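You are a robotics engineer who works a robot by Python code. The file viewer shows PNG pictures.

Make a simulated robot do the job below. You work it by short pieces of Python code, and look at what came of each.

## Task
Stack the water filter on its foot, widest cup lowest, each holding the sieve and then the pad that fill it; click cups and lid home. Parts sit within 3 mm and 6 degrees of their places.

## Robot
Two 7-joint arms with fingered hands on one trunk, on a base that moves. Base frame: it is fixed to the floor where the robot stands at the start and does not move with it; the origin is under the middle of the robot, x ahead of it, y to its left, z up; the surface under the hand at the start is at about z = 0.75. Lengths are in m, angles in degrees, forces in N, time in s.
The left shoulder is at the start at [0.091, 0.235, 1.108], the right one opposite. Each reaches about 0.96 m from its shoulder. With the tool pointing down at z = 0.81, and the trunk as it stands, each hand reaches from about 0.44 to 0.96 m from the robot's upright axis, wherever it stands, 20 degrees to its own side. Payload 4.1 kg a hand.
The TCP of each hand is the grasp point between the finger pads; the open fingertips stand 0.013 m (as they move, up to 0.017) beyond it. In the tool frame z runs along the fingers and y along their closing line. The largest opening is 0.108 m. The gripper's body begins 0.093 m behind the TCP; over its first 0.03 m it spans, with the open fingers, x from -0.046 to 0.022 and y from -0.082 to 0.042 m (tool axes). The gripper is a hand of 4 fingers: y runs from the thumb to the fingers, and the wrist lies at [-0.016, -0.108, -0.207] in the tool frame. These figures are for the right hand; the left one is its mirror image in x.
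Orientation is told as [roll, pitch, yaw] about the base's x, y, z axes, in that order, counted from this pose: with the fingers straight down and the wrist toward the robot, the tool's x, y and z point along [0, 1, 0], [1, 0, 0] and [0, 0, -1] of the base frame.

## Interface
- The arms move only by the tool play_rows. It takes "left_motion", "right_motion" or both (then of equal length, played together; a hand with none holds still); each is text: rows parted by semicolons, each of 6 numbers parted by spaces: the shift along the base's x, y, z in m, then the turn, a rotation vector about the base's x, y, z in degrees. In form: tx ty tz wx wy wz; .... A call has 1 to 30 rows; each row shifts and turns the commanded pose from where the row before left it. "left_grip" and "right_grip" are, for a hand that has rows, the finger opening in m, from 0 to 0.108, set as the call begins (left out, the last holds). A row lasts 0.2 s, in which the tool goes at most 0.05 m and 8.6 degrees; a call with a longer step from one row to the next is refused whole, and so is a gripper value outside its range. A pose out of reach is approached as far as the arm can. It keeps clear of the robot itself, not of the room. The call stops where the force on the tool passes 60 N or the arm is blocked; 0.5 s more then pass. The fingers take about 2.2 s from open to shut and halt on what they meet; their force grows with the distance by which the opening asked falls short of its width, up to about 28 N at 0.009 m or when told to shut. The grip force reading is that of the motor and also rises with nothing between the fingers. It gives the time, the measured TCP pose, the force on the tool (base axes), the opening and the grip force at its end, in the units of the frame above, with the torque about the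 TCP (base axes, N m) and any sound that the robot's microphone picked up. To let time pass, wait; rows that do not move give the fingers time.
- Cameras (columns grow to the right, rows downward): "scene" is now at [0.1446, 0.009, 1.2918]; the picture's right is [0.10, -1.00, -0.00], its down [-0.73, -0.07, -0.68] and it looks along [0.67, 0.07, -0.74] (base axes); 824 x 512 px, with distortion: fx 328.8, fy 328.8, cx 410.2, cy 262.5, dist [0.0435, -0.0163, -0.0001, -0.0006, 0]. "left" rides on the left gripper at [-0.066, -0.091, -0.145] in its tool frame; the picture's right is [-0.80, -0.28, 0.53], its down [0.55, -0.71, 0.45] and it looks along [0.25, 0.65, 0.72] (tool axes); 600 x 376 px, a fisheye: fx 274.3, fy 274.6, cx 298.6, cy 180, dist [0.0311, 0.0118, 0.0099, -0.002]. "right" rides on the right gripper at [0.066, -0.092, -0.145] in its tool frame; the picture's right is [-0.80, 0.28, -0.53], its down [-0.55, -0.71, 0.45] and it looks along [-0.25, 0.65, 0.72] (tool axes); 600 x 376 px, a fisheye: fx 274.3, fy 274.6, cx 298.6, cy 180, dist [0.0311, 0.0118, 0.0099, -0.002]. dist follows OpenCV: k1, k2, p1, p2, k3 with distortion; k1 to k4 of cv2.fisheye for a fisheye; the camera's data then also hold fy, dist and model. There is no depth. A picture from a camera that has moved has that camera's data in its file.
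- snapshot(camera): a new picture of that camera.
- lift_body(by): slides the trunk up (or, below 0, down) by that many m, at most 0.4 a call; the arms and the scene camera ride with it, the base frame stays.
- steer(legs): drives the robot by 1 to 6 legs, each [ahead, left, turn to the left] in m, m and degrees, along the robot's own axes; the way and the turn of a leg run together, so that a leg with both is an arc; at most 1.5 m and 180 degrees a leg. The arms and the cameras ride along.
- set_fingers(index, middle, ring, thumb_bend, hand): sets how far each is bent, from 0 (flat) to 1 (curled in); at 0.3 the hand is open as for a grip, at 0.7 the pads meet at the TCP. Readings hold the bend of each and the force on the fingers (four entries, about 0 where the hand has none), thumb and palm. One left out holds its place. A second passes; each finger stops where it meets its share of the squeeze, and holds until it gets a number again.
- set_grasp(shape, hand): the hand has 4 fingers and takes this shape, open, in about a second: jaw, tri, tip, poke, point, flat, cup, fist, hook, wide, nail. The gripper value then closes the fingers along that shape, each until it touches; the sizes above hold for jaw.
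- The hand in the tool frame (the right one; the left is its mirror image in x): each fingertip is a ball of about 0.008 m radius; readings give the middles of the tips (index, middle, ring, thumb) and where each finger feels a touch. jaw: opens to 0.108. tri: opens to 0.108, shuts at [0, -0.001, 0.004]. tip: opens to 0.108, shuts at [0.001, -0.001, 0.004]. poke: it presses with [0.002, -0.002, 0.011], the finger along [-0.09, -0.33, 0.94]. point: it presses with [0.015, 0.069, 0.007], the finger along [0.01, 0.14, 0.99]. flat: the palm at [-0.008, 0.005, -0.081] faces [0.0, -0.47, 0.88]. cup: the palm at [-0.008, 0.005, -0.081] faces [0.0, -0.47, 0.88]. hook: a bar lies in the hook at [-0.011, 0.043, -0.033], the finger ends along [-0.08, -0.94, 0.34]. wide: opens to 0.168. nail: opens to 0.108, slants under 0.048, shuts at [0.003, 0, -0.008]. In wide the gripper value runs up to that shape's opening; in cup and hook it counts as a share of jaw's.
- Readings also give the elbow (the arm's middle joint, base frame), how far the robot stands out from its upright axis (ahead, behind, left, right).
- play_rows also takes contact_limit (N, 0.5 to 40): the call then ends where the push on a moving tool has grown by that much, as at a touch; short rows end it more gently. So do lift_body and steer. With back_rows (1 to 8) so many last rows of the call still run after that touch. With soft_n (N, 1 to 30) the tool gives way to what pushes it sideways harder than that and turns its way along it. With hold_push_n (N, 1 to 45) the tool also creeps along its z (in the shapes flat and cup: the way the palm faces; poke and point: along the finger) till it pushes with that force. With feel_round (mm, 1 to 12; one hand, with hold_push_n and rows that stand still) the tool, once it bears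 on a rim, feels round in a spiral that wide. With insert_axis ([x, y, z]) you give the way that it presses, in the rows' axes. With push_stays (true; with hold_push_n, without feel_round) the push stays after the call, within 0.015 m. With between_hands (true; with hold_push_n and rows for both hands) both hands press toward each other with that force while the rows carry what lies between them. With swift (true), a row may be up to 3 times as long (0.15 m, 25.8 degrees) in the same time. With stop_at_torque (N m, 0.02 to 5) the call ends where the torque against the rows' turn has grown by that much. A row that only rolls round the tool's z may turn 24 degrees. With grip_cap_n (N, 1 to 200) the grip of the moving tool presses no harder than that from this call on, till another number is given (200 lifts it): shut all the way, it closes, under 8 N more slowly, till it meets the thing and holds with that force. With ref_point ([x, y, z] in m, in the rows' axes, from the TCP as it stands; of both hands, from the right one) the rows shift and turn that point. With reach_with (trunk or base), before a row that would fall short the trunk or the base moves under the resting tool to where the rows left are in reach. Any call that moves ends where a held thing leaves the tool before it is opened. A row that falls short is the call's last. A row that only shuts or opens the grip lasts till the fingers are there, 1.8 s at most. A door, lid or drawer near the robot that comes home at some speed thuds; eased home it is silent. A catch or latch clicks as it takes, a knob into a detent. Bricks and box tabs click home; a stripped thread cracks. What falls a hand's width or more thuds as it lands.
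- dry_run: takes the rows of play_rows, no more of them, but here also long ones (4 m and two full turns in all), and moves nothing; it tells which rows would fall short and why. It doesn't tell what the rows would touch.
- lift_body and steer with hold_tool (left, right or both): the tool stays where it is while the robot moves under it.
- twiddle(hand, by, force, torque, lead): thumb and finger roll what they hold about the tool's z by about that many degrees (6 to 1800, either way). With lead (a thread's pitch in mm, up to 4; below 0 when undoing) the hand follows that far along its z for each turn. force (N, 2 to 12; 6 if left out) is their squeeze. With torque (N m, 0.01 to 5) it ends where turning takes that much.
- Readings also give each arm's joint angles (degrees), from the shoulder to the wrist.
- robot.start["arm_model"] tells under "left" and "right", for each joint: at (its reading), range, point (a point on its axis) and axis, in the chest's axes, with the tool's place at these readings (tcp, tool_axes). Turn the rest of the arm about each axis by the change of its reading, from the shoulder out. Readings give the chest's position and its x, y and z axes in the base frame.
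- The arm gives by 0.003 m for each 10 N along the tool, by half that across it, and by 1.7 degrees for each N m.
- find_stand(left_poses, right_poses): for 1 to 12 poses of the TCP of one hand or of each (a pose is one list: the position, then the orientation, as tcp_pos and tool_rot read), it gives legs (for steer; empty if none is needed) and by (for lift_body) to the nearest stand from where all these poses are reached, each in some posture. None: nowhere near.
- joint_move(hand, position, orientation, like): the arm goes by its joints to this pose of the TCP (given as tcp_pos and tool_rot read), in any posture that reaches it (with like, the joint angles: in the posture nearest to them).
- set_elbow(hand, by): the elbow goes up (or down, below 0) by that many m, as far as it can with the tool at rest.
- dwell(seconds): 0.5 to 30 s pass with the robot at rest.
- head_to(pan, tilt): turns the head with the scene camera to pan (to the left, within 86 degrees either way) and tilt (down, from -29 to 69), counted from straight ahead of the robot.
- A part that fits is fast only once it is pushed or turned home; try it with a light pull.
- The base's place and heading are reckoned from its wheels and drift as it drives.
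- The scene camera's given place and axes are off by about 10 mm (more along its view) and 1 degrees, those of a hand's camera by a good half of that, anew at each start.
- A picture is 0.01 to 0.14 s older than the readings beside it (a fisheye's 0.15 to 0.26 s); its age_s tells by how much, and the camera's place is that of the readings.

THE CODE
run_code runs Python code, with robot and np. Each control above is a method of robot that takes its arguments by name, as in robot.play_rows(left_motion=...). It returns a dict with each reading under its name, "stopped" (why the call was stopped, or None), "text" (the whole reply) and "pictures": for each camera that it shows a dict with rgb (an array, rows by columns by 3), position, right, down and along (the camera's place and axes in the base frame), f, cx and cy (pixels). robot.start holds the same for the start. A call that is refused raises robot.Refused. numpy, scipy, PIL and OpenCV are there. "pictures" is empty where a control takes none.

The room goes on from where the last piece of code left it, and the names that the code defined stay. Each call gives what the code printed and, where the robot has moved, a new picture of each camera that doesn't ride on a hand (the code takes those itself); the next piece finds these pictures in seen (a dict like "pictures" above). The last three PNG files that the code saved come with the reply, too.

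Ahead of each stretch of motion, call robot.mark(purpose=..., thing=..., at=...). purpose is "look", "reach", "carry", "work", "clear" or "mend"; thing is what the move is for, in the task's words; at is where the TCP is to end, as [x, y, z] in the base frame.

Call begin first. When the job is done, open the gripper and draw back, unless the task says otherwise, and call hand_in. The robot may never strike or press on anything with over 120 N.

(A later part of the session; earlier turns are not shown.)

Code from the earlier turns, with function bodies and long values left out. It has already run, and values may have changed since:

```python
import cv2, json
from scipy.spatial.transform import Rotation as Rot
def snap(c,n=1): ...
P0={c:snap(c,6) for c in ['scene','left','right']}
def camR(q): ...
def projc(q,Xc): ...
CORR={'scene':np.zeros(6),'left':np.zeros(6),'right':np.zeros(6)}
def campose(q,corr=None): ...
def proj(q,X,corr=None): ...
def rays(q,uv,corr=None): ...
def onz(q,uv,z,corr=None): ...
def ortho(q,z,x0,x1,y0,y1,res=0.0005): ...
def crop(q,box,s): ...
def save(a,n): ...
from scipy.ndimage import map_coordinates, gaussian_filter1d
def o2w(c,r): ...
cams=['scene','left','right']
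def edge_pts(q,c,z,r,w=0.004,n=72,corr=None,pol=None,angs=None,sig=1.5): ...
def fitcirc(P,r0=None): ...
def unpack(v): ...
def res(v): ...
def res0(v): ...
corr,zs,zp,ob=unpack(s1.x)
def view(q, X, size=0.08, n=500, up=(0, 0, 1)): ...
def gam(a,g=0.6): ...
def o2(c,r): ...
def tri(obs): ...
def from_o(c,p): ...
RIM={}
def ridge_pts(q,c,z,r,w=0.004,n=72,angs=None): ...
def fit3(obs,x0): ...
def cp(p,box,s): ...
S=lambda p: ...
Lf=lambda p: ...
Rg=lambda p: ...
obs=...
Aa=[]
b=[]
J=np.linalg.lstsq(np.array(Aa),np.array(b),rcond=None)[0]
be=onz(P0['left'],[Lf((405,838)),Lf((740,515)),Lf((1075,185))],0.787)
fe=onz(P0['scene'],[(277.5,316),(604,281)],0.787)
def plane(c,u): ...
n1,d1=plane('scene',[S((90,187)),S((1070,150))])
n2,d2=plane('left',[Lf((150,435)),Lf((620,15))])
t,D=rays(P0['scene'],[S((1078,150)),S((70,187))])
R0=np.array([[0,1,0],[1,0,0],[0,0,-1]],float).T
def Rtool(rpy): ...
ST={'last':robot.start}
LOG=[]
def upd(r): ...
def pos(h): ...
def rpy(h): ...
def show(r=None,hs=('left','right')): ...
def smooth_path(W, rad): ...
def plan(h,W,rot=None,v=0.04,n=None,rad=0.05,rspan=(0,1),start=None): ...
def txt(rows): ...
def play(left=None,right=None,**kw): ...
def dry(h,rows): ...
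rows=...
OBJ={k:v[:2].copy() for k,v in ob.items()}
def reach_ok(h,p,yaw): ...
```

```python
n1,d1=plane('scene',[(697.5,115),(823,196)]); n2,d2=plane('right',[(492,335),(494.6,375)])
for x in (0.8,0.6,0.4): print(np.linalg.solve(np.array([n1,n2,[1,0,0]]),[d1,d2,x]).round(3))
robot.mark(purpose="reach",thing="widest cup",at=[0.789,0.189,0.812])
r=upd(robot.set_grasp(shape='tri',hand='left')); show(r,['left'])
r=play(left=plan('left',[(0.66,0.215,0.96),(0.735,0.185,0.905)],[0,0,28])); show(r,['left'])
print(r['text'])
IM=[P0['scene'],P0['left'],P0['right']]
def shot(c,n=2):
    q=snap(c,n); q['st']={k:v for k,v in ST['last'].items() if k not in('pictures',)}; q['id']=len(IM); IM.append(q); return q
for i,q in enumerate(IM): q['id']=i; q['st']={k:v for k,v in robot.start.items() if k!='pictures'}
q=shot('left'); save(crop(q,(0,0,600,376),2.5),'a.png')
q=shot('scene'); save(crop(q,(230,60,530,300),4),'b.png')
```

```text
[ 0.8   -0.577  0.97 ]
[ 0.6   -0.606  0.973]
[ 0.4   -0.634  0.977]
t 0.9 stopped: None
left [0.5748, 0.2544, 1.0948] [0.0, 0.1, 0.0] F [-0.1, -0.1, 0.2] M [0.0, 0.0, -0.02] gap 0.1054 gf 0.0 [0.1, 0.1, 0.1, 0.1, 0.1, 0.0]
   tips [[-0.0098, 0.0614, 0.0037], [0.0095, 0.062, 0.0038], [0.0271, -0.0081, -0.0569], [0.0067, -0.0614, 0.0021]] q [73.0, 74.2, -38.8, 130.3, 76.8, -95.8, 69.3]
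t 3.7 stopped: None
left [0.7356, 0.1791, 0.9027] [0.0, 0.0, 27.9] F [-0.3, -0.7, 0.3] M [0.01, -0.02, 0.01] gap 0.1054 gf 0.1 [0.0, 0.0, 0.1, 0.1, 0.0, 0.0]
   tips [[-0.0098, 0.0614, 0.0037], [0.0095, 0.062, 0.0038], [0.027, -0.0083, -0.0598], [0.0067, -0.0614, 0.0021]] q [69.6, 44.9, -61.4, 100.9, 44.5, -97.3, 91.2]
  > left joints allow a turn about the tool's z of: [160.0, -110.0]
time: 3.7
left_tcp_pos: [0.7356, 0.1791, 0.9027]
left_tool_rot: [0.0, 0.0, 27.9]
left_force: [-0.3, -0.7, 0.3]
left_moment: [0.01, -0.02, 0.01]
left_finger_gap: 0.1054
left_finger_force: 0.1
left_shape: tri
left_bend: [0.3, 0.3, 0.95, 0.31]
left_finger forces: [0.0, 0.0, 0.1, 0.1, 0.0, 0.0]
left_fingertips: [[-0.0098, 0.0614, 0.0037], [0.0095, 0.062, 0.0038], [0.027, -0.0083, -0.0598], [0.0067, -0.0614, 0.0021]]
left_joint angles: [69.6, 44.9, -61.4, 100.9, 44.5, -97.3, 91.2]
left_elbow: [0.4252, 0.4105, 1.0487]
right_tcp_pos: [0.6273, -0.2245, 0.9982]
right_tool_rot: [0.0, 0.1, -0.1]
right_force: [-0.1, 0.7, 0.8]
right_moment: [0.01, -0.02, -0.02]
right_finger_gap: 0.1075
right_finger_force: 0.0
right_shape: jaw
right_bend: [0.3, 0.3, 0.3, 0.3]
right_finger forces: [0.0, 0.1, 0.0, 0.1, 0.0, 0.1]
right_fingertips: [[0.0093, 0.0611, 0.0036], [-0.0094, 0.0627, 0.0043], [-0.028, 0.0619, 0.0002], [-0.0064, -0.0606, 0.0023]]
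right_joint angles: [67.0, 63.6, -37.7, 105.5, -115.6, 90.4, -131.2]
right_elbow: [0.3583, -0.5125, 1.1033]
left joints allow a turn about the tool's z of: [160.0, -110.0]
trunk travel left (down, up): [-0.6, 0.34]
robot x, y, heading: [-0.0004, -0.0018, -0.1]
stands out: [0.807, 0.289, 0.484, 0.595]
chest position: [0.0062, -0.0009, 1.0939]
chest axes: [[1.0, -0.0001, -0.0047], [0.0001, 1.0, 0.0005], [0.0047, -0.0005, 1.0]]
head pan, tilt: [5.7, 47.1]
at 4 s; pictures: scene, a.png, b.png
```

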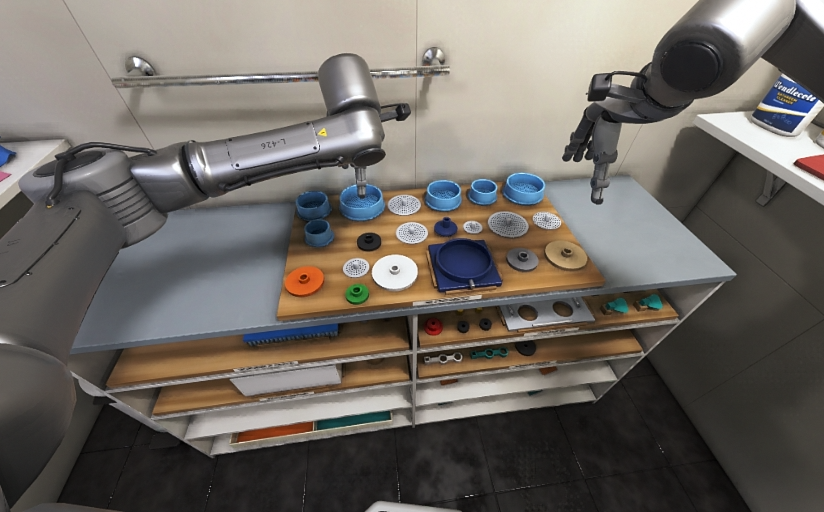

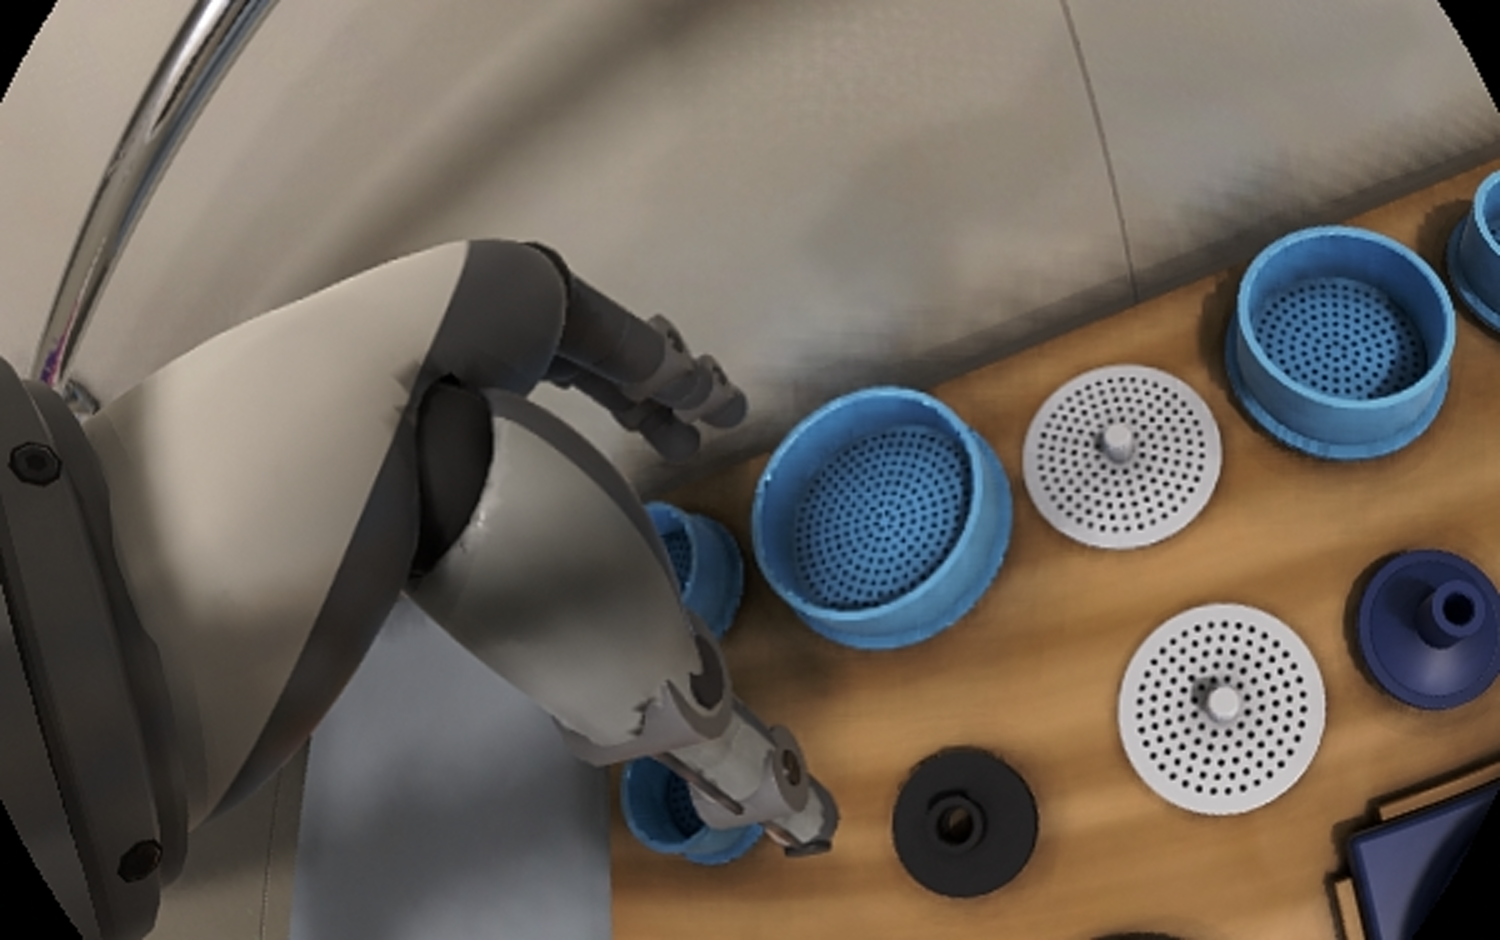

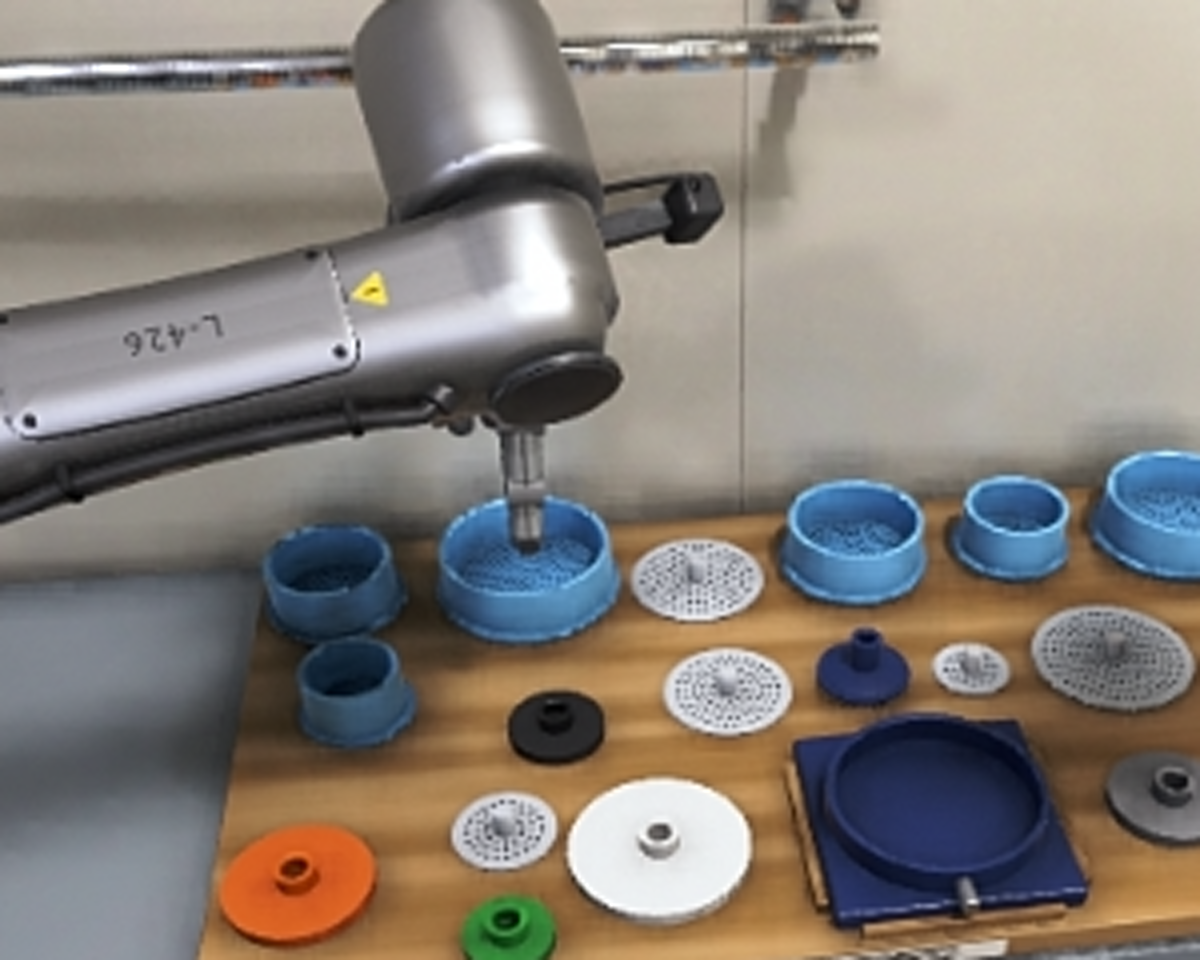

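```python
CAMT={'left':np.array([-0.066,-0.091,-0.145]),'right':np.array([0.066,-0.092,-0.145])}
MOUNT={}
for h in ('left','right'):
    R=Rtool(robot.start[h+'_tool_rot']); p=np.array(robot.start[h+'_tcp_pos'])
    MOUNT[h]=(R.T@camR(P0[h]),R.T@(P0[h]['position']-p)); print(MOUNT[h][1])
def toolpose(q):
    Rm,tm=MOUNT[q['cam']]; R=camR(q)@Rm.T; return R,q['position']-R@tm
q=IM[3]; R,p=toolpose(q); print(p,Rot.from_matrix(R@R0.T).as_euler('xyz',degrees=True))
print(robot.snapshot(camera='left')['text'])
print(robot.dry_run(left_motion='0 0 0 0 0 0')['text'])
def draw_circ(img,q,c,z,r,s,box,col=(255,0,0),corr=None):
    a=np.linspace(0,2*np.pi,90); uv=proj(q,np.c_[c[0]+r*np.cos(a),c[1]+r*np.sin(a),np.full(90,z)],corr)
    uv=(uv-np.array(box[:2])+0.5)*s-0.5
    cv2.polylines(img,[np.round(uv*8).astype(np.int32)],False,col,1,cv2.LINE_AA,3)
def draw_tips(img,q,s,box,col=(0,255,0)):
    h=q['cam']; R,p=toolpose(q); Rc,tc=campose(q)
    for t in q['st'][h+'_fingertips']:
        X=p+R@np.array(t); a=X-tc; a/=np.linalg.norm(a); u=np.cross(a,[0,0,1]);u/=np.linalg.norm(u); v=np.cross(a,u)
        th=np.linspace(0,2*np.pi,40); uv=proj(q,X+0.008*(np.outer(np.cos(th),u)+np.outer(np.sin(th),v)))
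        uv=(uv-np.array(box[:2])+0.5)*s-0.5; cv2.polylines(img,[np.round(uv*8).astype(np.int32)],False,col,1,cv2.LINE_AA,3)
box=(220,60,600,376); s=4; img=crop(q,box,s)
for k in ['c1','c3']: draw_circ(img,q,RIM[k],RIM[k][2],RIM[k][3],s,box)
for k in ['s_a','s_b']: draw_circ(img,q,ob[k],zs,ob[k][2],s,box)
draw_tips(img,q,s,box); save(img,'a.png')
```

```text
[-0.0657     -0.09295031 -0.14333799]
[ 0.0654402  -0.09186589 -0.14403988]
[0.73577125 0.18160067 0.90435583] [-7.80856766e-03  2.45667031e-01  2.78418447e+01]
taken
every row is in reach
left fingertips at the last pose, as now bent (base frame): [[0.792, 0.203, 0.902], [0.784, 0.222, 0.902], [0.714, 0.204, 0.966], [0.677, 0.161, 0.904]]
at 4 s; pictures: scene, a.png
```

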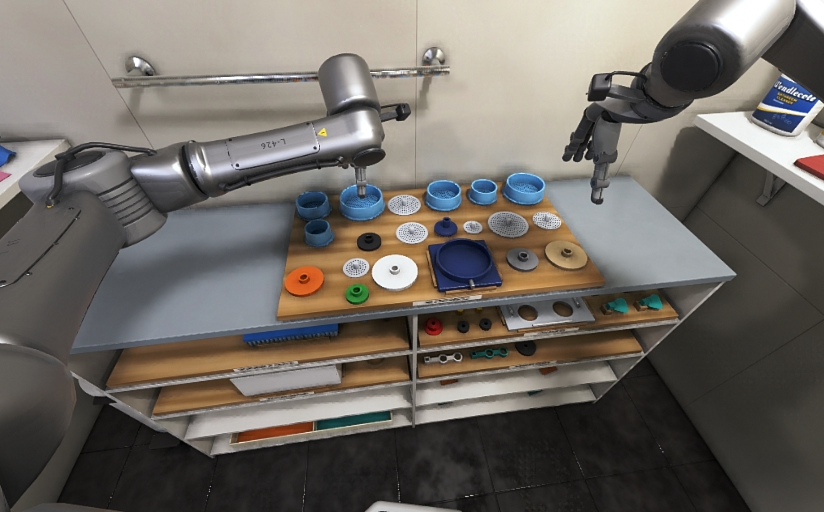

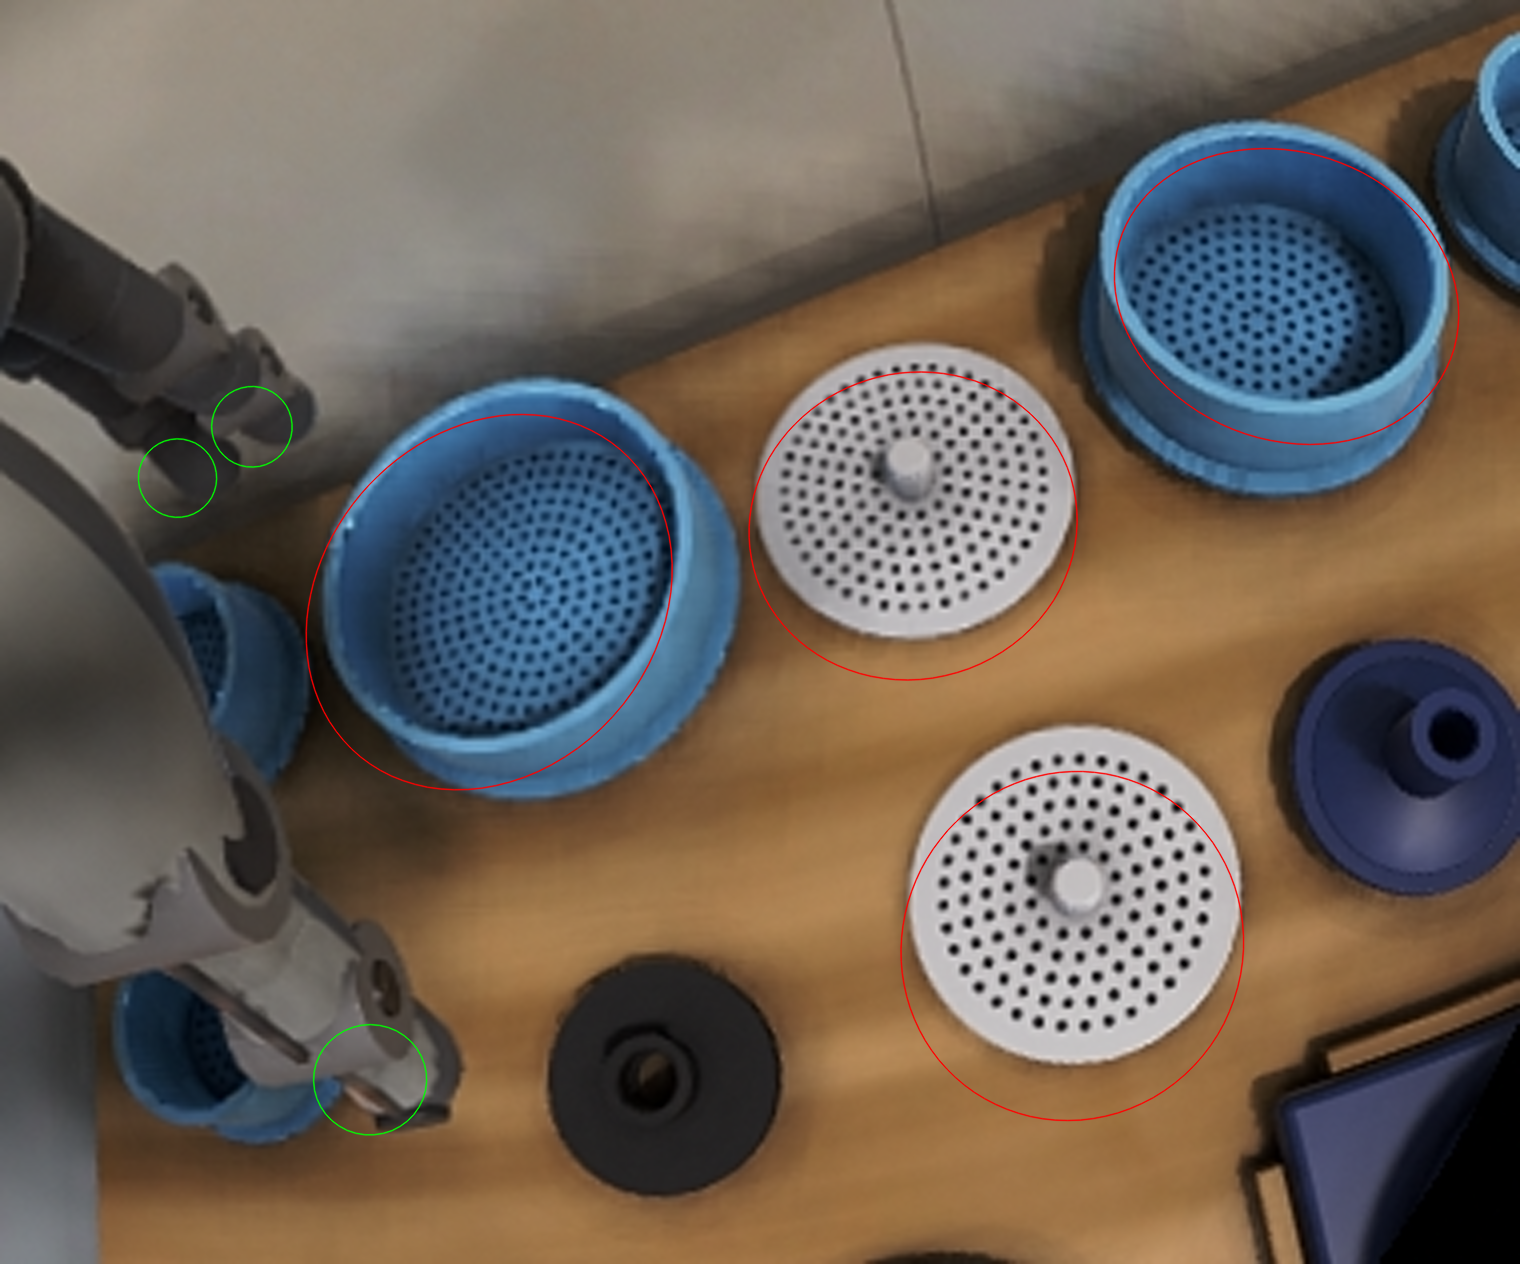

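```python
a=robot.snapshot(camera='left')['pictures']['left']; print(a['position'],IM[3]['position'],a['age_s'])
r=upd(robot.dwell(seconds=0.5)); print(r['text'])
a=robot.snapshot(camera='left')['pictures']['left']; print(a['position'],a['right'],a['along'],IM[3]['right'],IM[3]['along'])
a=robot.snapshot(camera='right')['pictures']['right']; print(a['position'],IM[2]['position'])
print(IM[0]['position'],IM[4]['position'],IM[0]['along'],IM[4]['along'])
```

```text
[0.6848 0.0804 1.0481] [0.6848 0.0804 1.0481] 0.211
time: 4.2
left_tcp_pos: [0.7357, 0.1803, 0.905]
left_tool_rot: [0.0, 0.0, 27.9]
left_force: [0.8, 0.1, -0.4]
left_mean force: [0.19, -0.24, 0.14]
left_moment: [-0.01, -0.03, 0.02]
left_finger_gap: 0.1054
left_finger_force: 0.1
left_shape: tri
left_bend: [0.3, 0.3, 0.95, 0.31]
left_finger forces: [0.1, 0.0, 0.1, 0.0, 0.1, 0.0]
left_fingertips: [[-0.0098, 0.0614, 0.0037], [0.0095, 0.062, 0.0038], [0.027, -0.0083, -0.0598], [0.0067, -0.0614, 0.0021]]
left_joint angles: [69.6, 44.9, -61.4, 100.9, 44.5, -97.3, 91.1]
left_elbow: [0.4264, 0.412, 1.0465]
right_tcp_pos: [0.6273, -0.2244, 0.9983]
right_tool_rot: [0.0, 0.1, -0.1]
right_force: [-0.2, 0.1, -0.5]
right_mean force: [0.21, -0.06, 0.05]
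right_moment: [0.01, -0.03, -0.04]
right_finger_gap: 0.1075
right_finger_force: 0.0
right_shape: jaw
right_bend: [0.3, 0.3, 0.3, 0.3]
right_finger forces: [0.1, 0.0, 0.0, 0.0, 0.0, 0.1]
right_fingertips: [[0.0093, 0.0611, 0.0036], [-0.0094, 0.0627, 0.0043], [-0.028, 0.0619, 0.0002], [-0.0064, -0.0606, 0.0023]]
right_joint angles: [67.0, 63.5, -37.7, 105.5, -115.6, 90.4, -131.2]
right_elbow: [0.3583, -0.5125, 1.1033]
trunk travel left (down, up): [-0.6, 0.34]
robot x, y, heading: [-0.0004, -0.0018, -0.1]
stands out: [0.807, 0.289, 0.485, 0.595]
chest position: [0.0061, -0.0008, 1.0939]
chest axes: [[1.0, 0.0, -0.0047], [0.0, 1.0, 0.0005], [0.0047, -0.0005, 1.0]]
head pan, tilt: [5.7, 47.1]
[0.6845 0.0806 1.0481] [ 0.1213 -0.8384 -0.5313] [ 0.4563  0.5224 -0.7202] [ 0.1215 -0.8385 -0.5311] [ 0.4563  0.5224 -0.7204]
[ 0.5355 -0.1577  1.1435] [ 0.5363 -0.1578  1.1435]
[0.1446 0.009  1.2918] [0.1455 0.0082 1.2924] [ 0.6741  0.067  -0.7356] [ 0.6736  0.0674 -0.736 ]
at 4 s; pictures: scene
```

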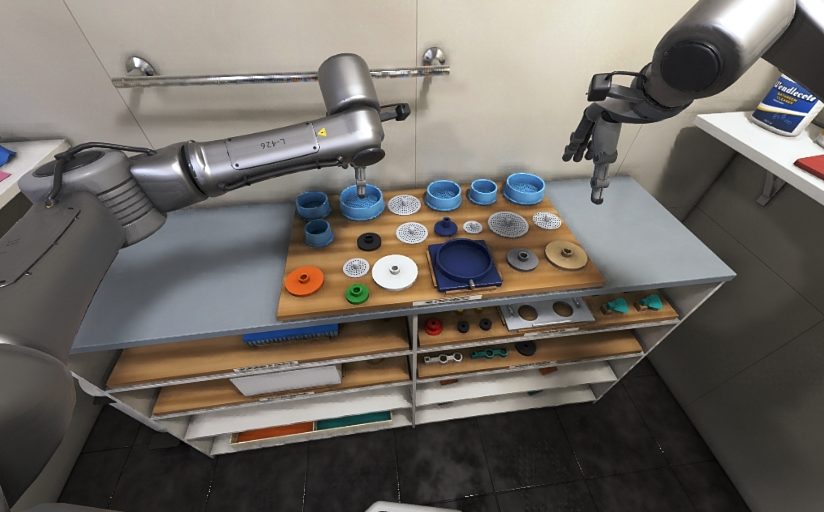

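```python
from scipy.sparse import lil_matrix
for h in ('left','right'): MOUNT[h]=(MOUNT[h][0],CAMT[h])
def edges(q,c,z,r,w=0.003,n=72,pol=None,angs=None,corr=None,spx=0.6):
    a=np.linspace(0,2*np.pi,n,endpoint=False) if angs is None else np.radians(np.array(angs,float))
    m_=int(max(21,2*w/0.00012))|1; rs=np.linspace(r-w,r+w,m_); H,W=q['img'].shape[:2]
    X=np.stack([c[0]+np.outer(np.cos(a),rs),c[1]+np.outer(np.sin(a),rs),np.full((len(a),m_),z)],-1)
    uv=proj(q,X.reshape(-1,3),corr).reshape(len(a),m_,2)
    V=cv2.remap(q['img'],uv[...,0].astype(np.float32),uv[...,1].astype(np.float32),cv2.INTER_CUBIC)
    out=[]
    for j in range(len(a)):
        u=uv[j]
        if u.min()<2 or u[:,0].max()>W-3 or u[:,1].max()>H-3: continue
        step=np.linalg.norm(u[-1]-u[0])/(m_-1)
        g=gaussian_filter1d(V[j],max(1,spx/step),axis=0,order=1,mode='nearest')/step
        m=np.linalg.norm(g,axis=1) if pol is None else np.maximum(g@(np.array(pol,float)/np.linalg.norm(pol)),0)
        i=np.argmax(m)
        if i<2 or i>m_-3 or m[i]<2: continue
        lo=m>0.7*m[i]; j0=j1=i
        while j0>0 and lo[j0-1]: j0-=1
        while j1<m_-1 and lo[j1+1]: j1+=1
        ww=m[j0:j1+1]-0.7*m[i]; ii=(np.arange(j0,j1+1)*ww).sum()/(ww.sum()+1e-9)
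        out.append([np.interp(ii,np.arange(m_),u[:,0]),np.interp(ii,np.arange(m_),u[:,1])])
    return np.array(out).reshape(-1,2)
def pxsize(q,X): return np.linalg.norm(np.array(X)-q['position'])/q['f']
def ransac_circ(P,r,tol,rt=0.004,it=300):
    rng=np.random.default_rng(0); best=None
    for _ in range(it):
        p=P[rng.choice(len(P),3,replace=False)]; M=2*(p[1:]-p[0]); 
        if abs(np.linalg.det(M))<1e-6: continue
        c=np.linalg.solve(M,(p[1:]**2).sum(1)-(p[0]**2).sum()); rr=np.linalg.norm(p[0]-c)
        if abs(rr-r)>rt: continue
        sc=np.exp(-((np.linalg.norm(P-c,axis=1)-rr)/tol)**2).sum()
        if best is None or sc>best[0]: best=(sc,c,rr)
    return best
def detect(q,c,z,r,pol=None,w=0.004,angs=None,rt=0.002,n=72):
    ps=pxsize(q,[c[0],c[1],z]); c=np.array(c[:2],float); rr=r
    for ww in (w,max(0.0012,2*ps)):
        e=edges(q,c,z,rr,ww,n=n,pol=pol,angs=angs)
        if len(e)<12: return None
        P=onz(q,e,z)[:,:2]; b=ransac_circ(P,r,0.5*ps,rt)
        if b is None: return None
        _,c,rr=b; ok=np.abs(np.linalg.norm(P-c,axis=1)-rr)<0.9*ps
        x,res_=fitcirc(P[ok]); c=x[:2]; rr=x[2]
    return dict(e=e[ok],c=c,r=rr,n=int(ok.sum()),res=res_/ps)
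PAR={}
FEAT={}
for k in ['s_a','s_b','s_c','s_d','s_e','s_f']:
    FEAT[k]=dict(x=k+'.x',y=k+'.y',z='zs',r=k+'.r',pol=[-0.3,0,-1],t='s'); PAR.update({k+'.x':OBJ[k][0],k+'.y':OBJ[k][1],k+'.r':ob[k][2]})
for k in ['c1','c2','c3','c4','c5','c6']:
    FEAT[k]=dict(x=k+'.x',y=k+'.y',z='zc',r=k+'.r',pol=[1,1,0.5],t='c'); PAR.update({k+'.x':OBJ[k][0],k+'.y':OBJ[k][1],k+'.r':RIM[k][3]-0.0015})
PAR['zs']=zs; PAR['zc']=0.821
OBS=[]
def fgeo(k): f=FEAT[k]; return np.array([PAR[f['x']],PAR[f['y']]]),PAR[f['z']],PAR[f['r']]
def observe(q,keys,w=0.003,off=(0,0),minn=40,verbose=True,add=True):
    for k in keys:
        c,z,r=fgeo(k); d=detect(q,c+off,z,r,FEAT[k]['pol'],w,angs=FEAT[k].get('angs'))
        good=d is not None and d['n']>=minn*FEAT[k].get('frac',1) and d['res']<0.3
        if verbose: print(q['id'],q['cam'],k,None if d is None else (d['n'],round(d['res'],2),((d['c']-c)*1000).round(1),round((d['r']-r)*1000,1)),'' if good else 'REJ')
        if good and add:
            OBS[:]=[o for o in OBS if not(o[0]==q['id'] and o[1]==k)]; OBS.append((q['id'],k,d['e']))
allk=list(FEAT)
for i in (0,1,2): observe(IM[i],allk,w=0.003)
observe(IM[3],['s_a','s_b','c1','c3'],w=0.004,off=np.array([0.008,0.003]))
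```

```text
0 scene s_a (72, np.float64(0.06), array([-0.1,  0.1]), np.float64(-0.0)) 
0 scene s_b (72, np.float64(0.07), array([0.2, 0.1]), np.float64(-0.3)) 
0 scene s_c (72, np.float64(0.07), array([0., 0.]), np.float64(-0.2)) 
0 scene s_d (72, np.float64(0.11), array([ 0.2, -0. ]), np.float64(-0.2)) 
0 scene s_e (71, np.float64(0.21), array([ 0.1, -0.2]), np.float64(-0.2)) 
0 scene s_f (72, np.float64(0.08), array([0.2, 0. ]), np.float64(-0.1)) 
0 scene c1 (66, np.float64(0.17), array([-0.5, -0.3]), np.float64(-1.3)) 
0 scene c2 (69, np.float64(0.16), array([-0.9, -0. ]), np.float64(-1.3)) 
0 scene c3 (72, np.float64(0.14), array([-0.7, -0.2]), np.float64(-1.4)) 
0 scene c4 (71, np.float64(0.18), array([-0.6, -0.5]), np.float64(-1.5)) 
0 scene c5 (72, np.float64(0.13), array([-1., -0.]), np.float64(-1.2)) 
0 scene c6 (72, np.float64(0.12), array([-0.4, -0.1]), np.float64(-1.0)) 
1 left s_a (72, np.float64(0.07), array([0.3, 0.1]), np.float64(-0.2)) 
1 left s_b (72, np.float64(0.07), array([-0.1, -0. ]), np.float64(-0.2)) 
1 left s_c (72, np.float64(0.06), array([ 0.1, -0.1]), np.float64(-0.2)) 
1 left s_d (72, np.float64(0.06), array([ 0. , -0.1]), np.float64(-0.3)) 
1 left s_e (67, np.float64(0.15), array([ 0.2, -0.5]), np.float64(-0.2)) 
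1 left s_f (72, np.float64(0.07), array([-0. , -0.1]), np.float64(-0.1)) 
1 left c1 (71, np.float64(0.12), array([-0.1, -0.4]), np.float64(-0.9)) 
1 left c2 (70, np.float64(0.18), array([-0.8, -0.1]), np.float64(-1.1)) 
1 left c3 (72, np.float64(0.12), array([-0.7, -0. ]), np.float64(-1.1)) 
1 left c4 (72, np.float64(0.16), array([-0.8, -0.6]), np.float64(-0.9)) 
1 left c5 (72, np.float64(0.1), array([-0.6,  0.1]), np.float64(-1.0)) 
1 left c6 (72, np.float64(0.09), array([-0.4, -0.3]), np.float64(-0.7)) 
2 right s_a (72, np.float64(0.05), array([0.4, 0.4]), np.float64(0.2)) 
2 right s_b (72, np.float64(0.08), array([-0.1,  0. ]), np.float64(-0.0)) 
2 right s_c (72, np.float64(0.05), array([0.2, 0. ]), np.float64(-0.0)) 
2 right s_d (72, np.float64(0.09), array([0.1, 0. ]), np.float64(-0.2)) 
2 right s_e (72, np.float64(0.16), array([0.2, 0. ]), np.float64(0.1)) 
2 right s_f None REJ
2 right c1 (72, np.float64(0.14), array([0.2, 0.4]), np.float64(-0.9)) 
2 right c2 (72, np.float64(0.2), array([-0.5,  0.2]), np.float64(-1.3)) 
2 right c3 (72, np.float64(0.09), array([-0.5,  0.1]), np.float64(-1.2)) 
2 right c4 (38, np.float64(0.11), array([0.3, 0.6]), np.float64(-1.6)) REJ
2 right c5 (72, np.float64(0.16), array([-0.3, -0. ]), np.float64(-1.2)) 
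2 right c6 None REJ
3 left s_a (72, np.float64(0.06), array([ 9.3, -1.8]), np.float64(-0.8)) 
3 left s_b (72, np.float64(0.04), array([10.8, -1.2]), np.float64(-0.8)) 
3 left c1 (66, np.float64(0.18), array([ 9.1, -4.6]), np.float64(-1.9)) 
3 left c3 (72, np.float64(0.17), array([7.5, 0. ]), np.float64(-1.4))
at 4 s; pictures: none, as the robot has not moved
```

```python
for c in cams:
    for j in range(6): PAR[f'{c}.c{j}']=CORR[c][j]
PRIOR={}
for c in cams:
    s=1 if c=='scene' else 0.6
    for j in range(6): PRIOR[f'{c}.c{j}']=(0,0.007*s if j<3 else np.radians(0.7*s))
EXTRA=[]   # functions of P -> residual array
_dc={}
def camdirs(i,e):
    key=(i,e.tobytes())
    if key not in _dc:
        q=IM[i]; t,D=rays(q,e,np.zeros(6)); _dc[key]=D@camR(q)
    return _dc[key]
def imcorr(P,q):
    c=q['cam']; return np.array([P[f'{c}.c{j}']+P.get(f"i{q['id']}.{j}",0) for j in range(6)])
_cp=campose
def campose(q,corr=None):
    if corr is None: corr=imcorr(PAR,q) if 'id' in q else np.array([PAR[f"{q['cam']}.c{j}"] for j in range(6)])
    R=q.setdefault('_R',camR(q)); return R@Rot.from_rotvec(corr[3:]).as_matrix(), np.array(q['position'])+R@corr[:3]
SIG_IM=(0.0003,np.radians(0.04))
def solveBA(verbose=True,iters=6):
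    for i,k,e in OBS:
        for j in range(6):
            n=f'i{i}.{j}'; PAR.setdefault(n,0.); PRIOR[n]=(0,SIG_IM[j//3])
        n=f"b.{IM[i]['cam']}.{FEAT[k]['t']}"; PAR.setdefault(n,0.); PRIOR[n]=(0,0.4)
    keys=list(PAR); idx={k:i for i,k in enumerate(keys)}
    for it in range(iters):
        H=np.zeros((len(keys),)*2); g=np.zeros(len(keys)); stats=[]
        poses={}
        for i in set(o[0] for o in OBS):
            q=IM[i]; c0=imcorr(PAR,q); poses[i]=[campose(q,c0)]+[campose(q,c0+1e-6*np.eye(6)[j]) for j in range(6)]
        for i,k,e in OBS:
            q=IM[i]; f=FEAT[k]; Dc=camdirs(i,e); c,z,r=fgeo(k); bn=f"b.{q['cam']}.{f['t']}"
            def rs(Rt,c,z,r):
                R,t=Rt; D=Dc@R.T; s=(z-t[2])/D[:,2]; d=t[:2]+D[:,:2]*s[:,None]-c; n=np.linalg.norm(d,axis=1)
                u=d/n[:,None]; gain=np.sqrt(1+((u*D[:,:2]).sum(1)/D[:,2])**2)
                return (n-r)/(s/q['f']*gain)
            r0=rs(poses[i][0],c,z,r); cols=[];ids=[]
            for j in range(6):
                d=(rs(poses[i][j+1],c,z,r)-r0)/1e-6; cols+=[d,d]; ids+=[idx[f"{q['cam']}.c{j}"],idx[f'i{i}.{j}']]
            for nm,args in ((f['x'],(c+[1e-6,0],z,r)),(f['y'],(c+[0,1e-6],z,r)),(f['z'],(c,z+1e-6,r)),(f['r'],(c,z,r+1e-6))):
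                cols.append((rs(poses[i][0],*args)-r0)/1e-6); ids.append(idx[nm])
            cols.append(-np.ones(len(r0))); ids.append(idx[bn]); r0=r0-PAR[bn]
            Jm=np.array(cols).T; sg=f.get('sg',0.5 if f['t']=='s' else 1.2)
            w=1/sg**2/(1+(r0/0.5)**2*(it>1))
            H[np.ix_(ids,ids)]+=Jm.T@(Jm*w[:,None]); g[ids]+=Jm.T@(w*r0); stats.append((i,k,np.sqrt((r0**2).mean())))
        for fn,deps in EXTRA:
            r0=np.atleast_1d(fn(PAR)); Jm=[]
            for d in deps:
                P2=dict(PAR); P2[d]+=1e-6; Jm.append((np.atleast_1d(fn(P2))-r0)/1e-6)
            Jm=np.array(Jm).T; ids=[idx[d] for d in deps]; H[np.ix_(ids,ids)]+=Jm.T@Jm; g[ids]+=Jm.T@r0
        for k,(m,s) in PRIOR.items(): H[idx[k],idx[k]]+=1/s**2; g[idx[k]]+=(PAR[k]-m)/s**2
        H+=np.eye(len(keys))*100
        dx=-np.linalg.solve(H,g)
        for k in keys: PAR[k]+=dx[idx[k]]
    sd=dict(zip(keys,np.sqrt(np.diag(np.linalg.inv(H))))); ST['sd']=sd
    if verbose:
        for c in cams:
            v=np.array([PAR[f'{c}.c{j}'] for j in range(6)]); s=np.array([sd[f'{c}.c{j}'] for j in range(6)])
            print(c,(v[:3]*1000).round(1),np.degrees(v[3:]).round(2),'sd',(s[:3]*1000).round(1),np.degrees(s[3:]).round(2))
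        print('worst',[(i,k,round(float(r),2)) for i,k,r in sorted(stats,key=lambda x:-x[2])[:5]],'median',round(float(np.median([s[2] for s in stats])),2))
def rep(keys):
    for k in keys:
        c,z,r=fgeo(k); f=FEAT[k]; sd=ST['sd']
        print(k,c.round(4),'z %.4f r %.4f'%(z,r),'sd',[round(float(sd[f[a]])*1000,1) for a in 'xyz'])
observe(IM[4],allk,verbose=False)
solveBA(); rep(allk); print({k:round(float(v),2) for k,v in PAR.items() if k.startswith('b.')})
q=IM[3]; box=(220,60,600,376); s=4; img=crop(q,box,s)
for k in ['c1','c3','s_a','s_b']: draw_circ(img,q,*fgeo(k),s,box)
draw_tips(img,q,s,box); save(img,'a.png')
```

```text
scene [ -2.    8.4 -10.6] [0.6  0.08 0.26] sd [2.9 2.7 2.9] [0.1  0.15 0.15]
left [-2.7  2.1  3. ] [-0.18 -0.36 -0.27] sd [2.2 2.1 2.3] [0.14 0.12 0.16]
right [-0.5 -3.5  0.6] [-0.29  0.29 -0.43] sd [2.6 2.5 2.6] [0.16 0.14 0.16]
worst [(4, 'c4', 0.24), (4, 's_e', 0.23), (3, 'c3', 0.22), (3, 'c1', 0.22), (4, 'c1', 0.22)] median 0.14
s_a [0.8219 0.0924] z 0.7762 r 0.0428 sd [1.7, 1.8, 3.0]
s_b [0.7152 0.0626] z 0.7762 r 0.0378 sd [1.7, 1.8, 3.0]
s_c [ 0.7481 -0.0813] z 0.7762 r 0.0229 sd [2.1, 2.2, 3.0]
s_d [ 0.7675 -0.1662] z 0.7762 r 0.0478 sd [2.3, 2.4, 3.0]
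s_e [ 0.7889 -0.2609] z 0.7762 r 0.0332 sd [2.6, 2.7, 3.0]
s_f [0.5928 0.1708] z 0.7762 r 0.0278 sd [1.6, 1.7, 3.0]
c1 [0.8008 0.1976] z 0.8099 r 0.0488 sd [1.5, 1.6, 2.9]
c2 [ 0.8955 -0.2172] z 0.8099 r 0.0437 sd [2.6, 2.6, 2.9]
c3 [ 0.8475 -0.0074] z 0.8099 r 0.0389 sd [2.0, 2.0, 2.9]
c4 [0.774  0.3146] z 0.8099 r 0.0337 sd [1.5, 1.5, 2.9]
c5 [ 0.871 -0.11 ] z 0.8099 r 0.0288 sd [2.3, 2.3, 2.9]
c6 [0.6751 0.2728] z 0.8099 r 0.0241 sd [1.4, 1.5, 2.9]
{'b.scene.s': -0.03, 'b.scene.c': -0.22, 'b.left.s': -0.06, 'b.left.c': -0.15, 'b.right.s': 0.04, 'b.right.c': -0.28}
at 4 s; pictures: a.png
```

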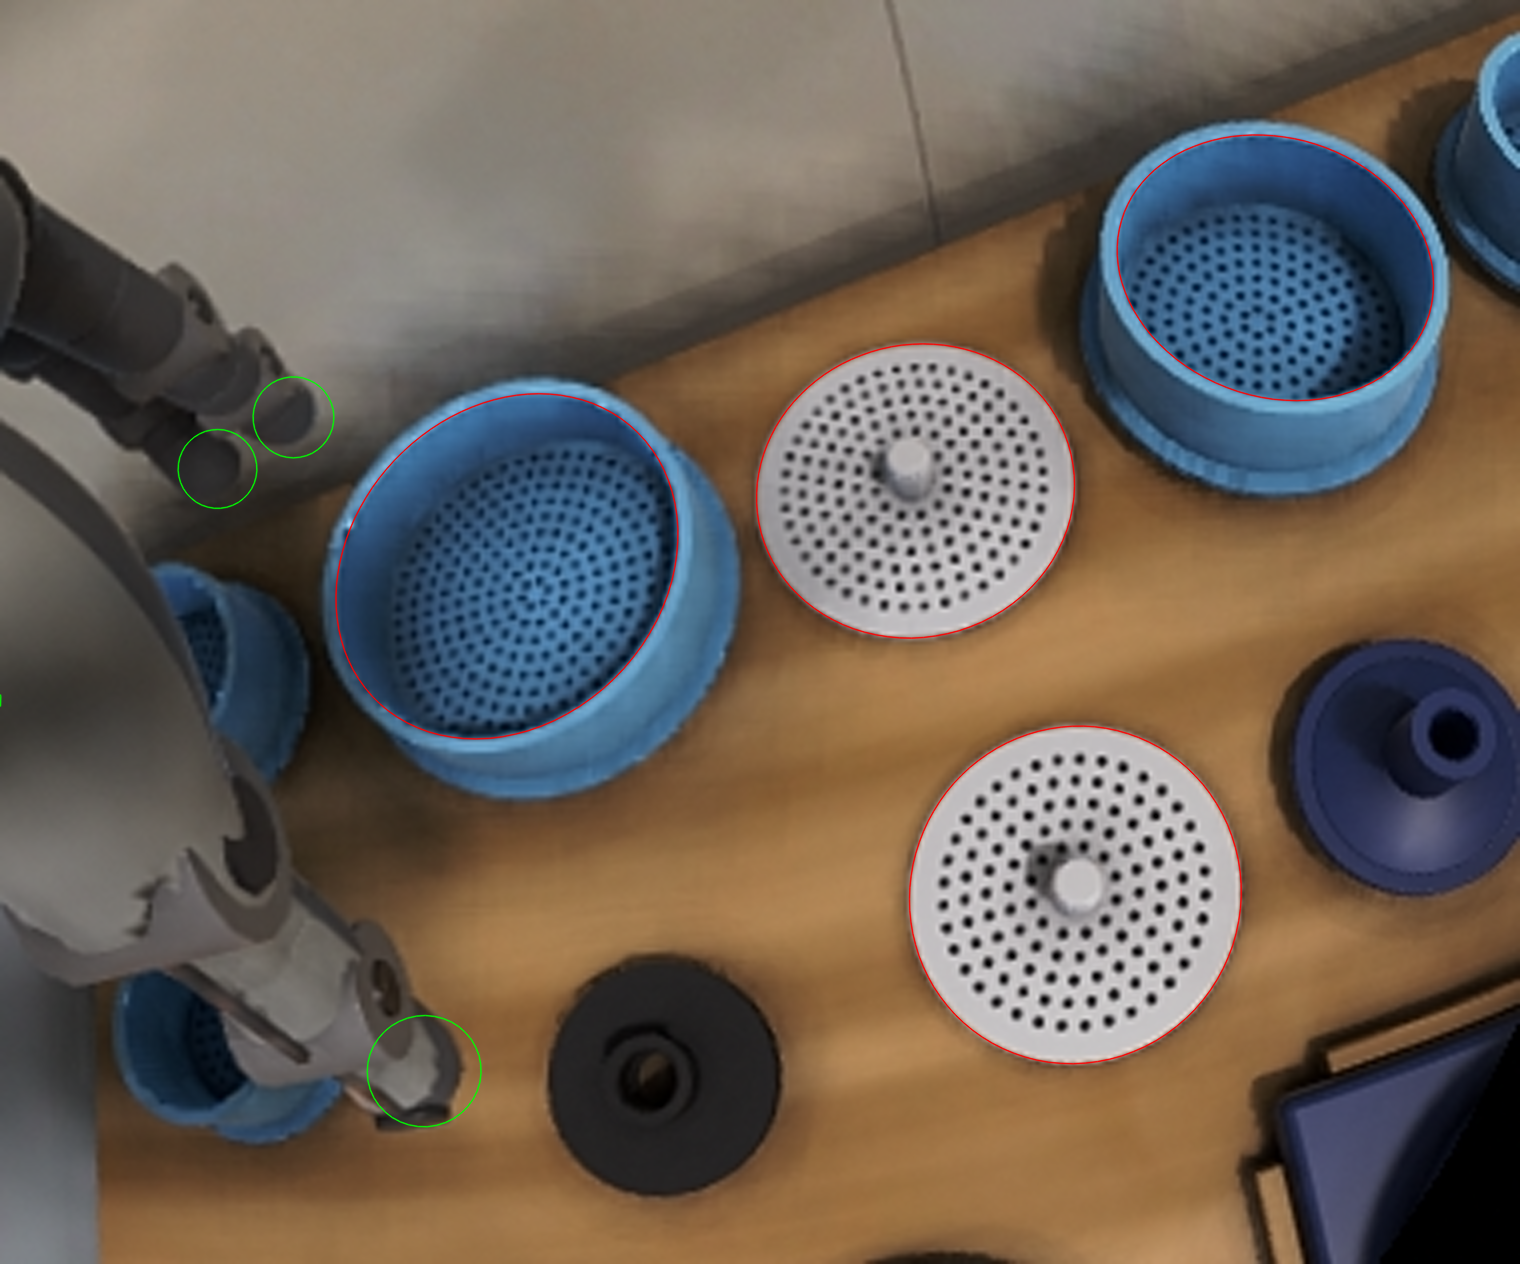

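```python
def tipcrop(q,idxs,half=32,s=8):
    h=q['cam']; R,p=toolpose(q); out=[]
    for ii in idxs:
        t=np.mean([q['st'][h+'_fingertips'][i] for i in ii],0); uv=proj(q,p+R@t)[0].round().astype(int)
        box=(uv[0]-half,uv[1]-half,uv[0]+half,min(376,uv[1]+half)); img=gam(crop(q,box,s),0.6).copy(); draw_tips(img,q,s,box)
        out.append(np.pad(img,((0,2*half*s-img.shape[0]),(0,0),(0,0)))); print(box)
    return np.hstack(out)
save(np.vstack([tipcrop(IM[3],[(0,1),(3,)],40,8),tipcrop(IM[1],[(0,1),(3,)],40,8)]),'a.png')
save(tipcrop(IM[2],[(0,1),(3,)],40,8),'b.png')
```

```text
(np.int64(243), np.int64(130), np.int64(323), np.int64(210))
(np.int64(286), np.int64(287), np.int64(366), np.int64(367))
(np.int64(243), np.int64(131), np.int64(323), np.int64(211))
(np.int64(286), np.int64(288), np.int64(366), np.int64(368))
(np.int64(279), np.int64(137), np.int64(359), np.int64(217))
(np.int64(237), np.int64(290), np.int64(317), np.int64(370))
at 4 s; pictures: a.png, b.png
```

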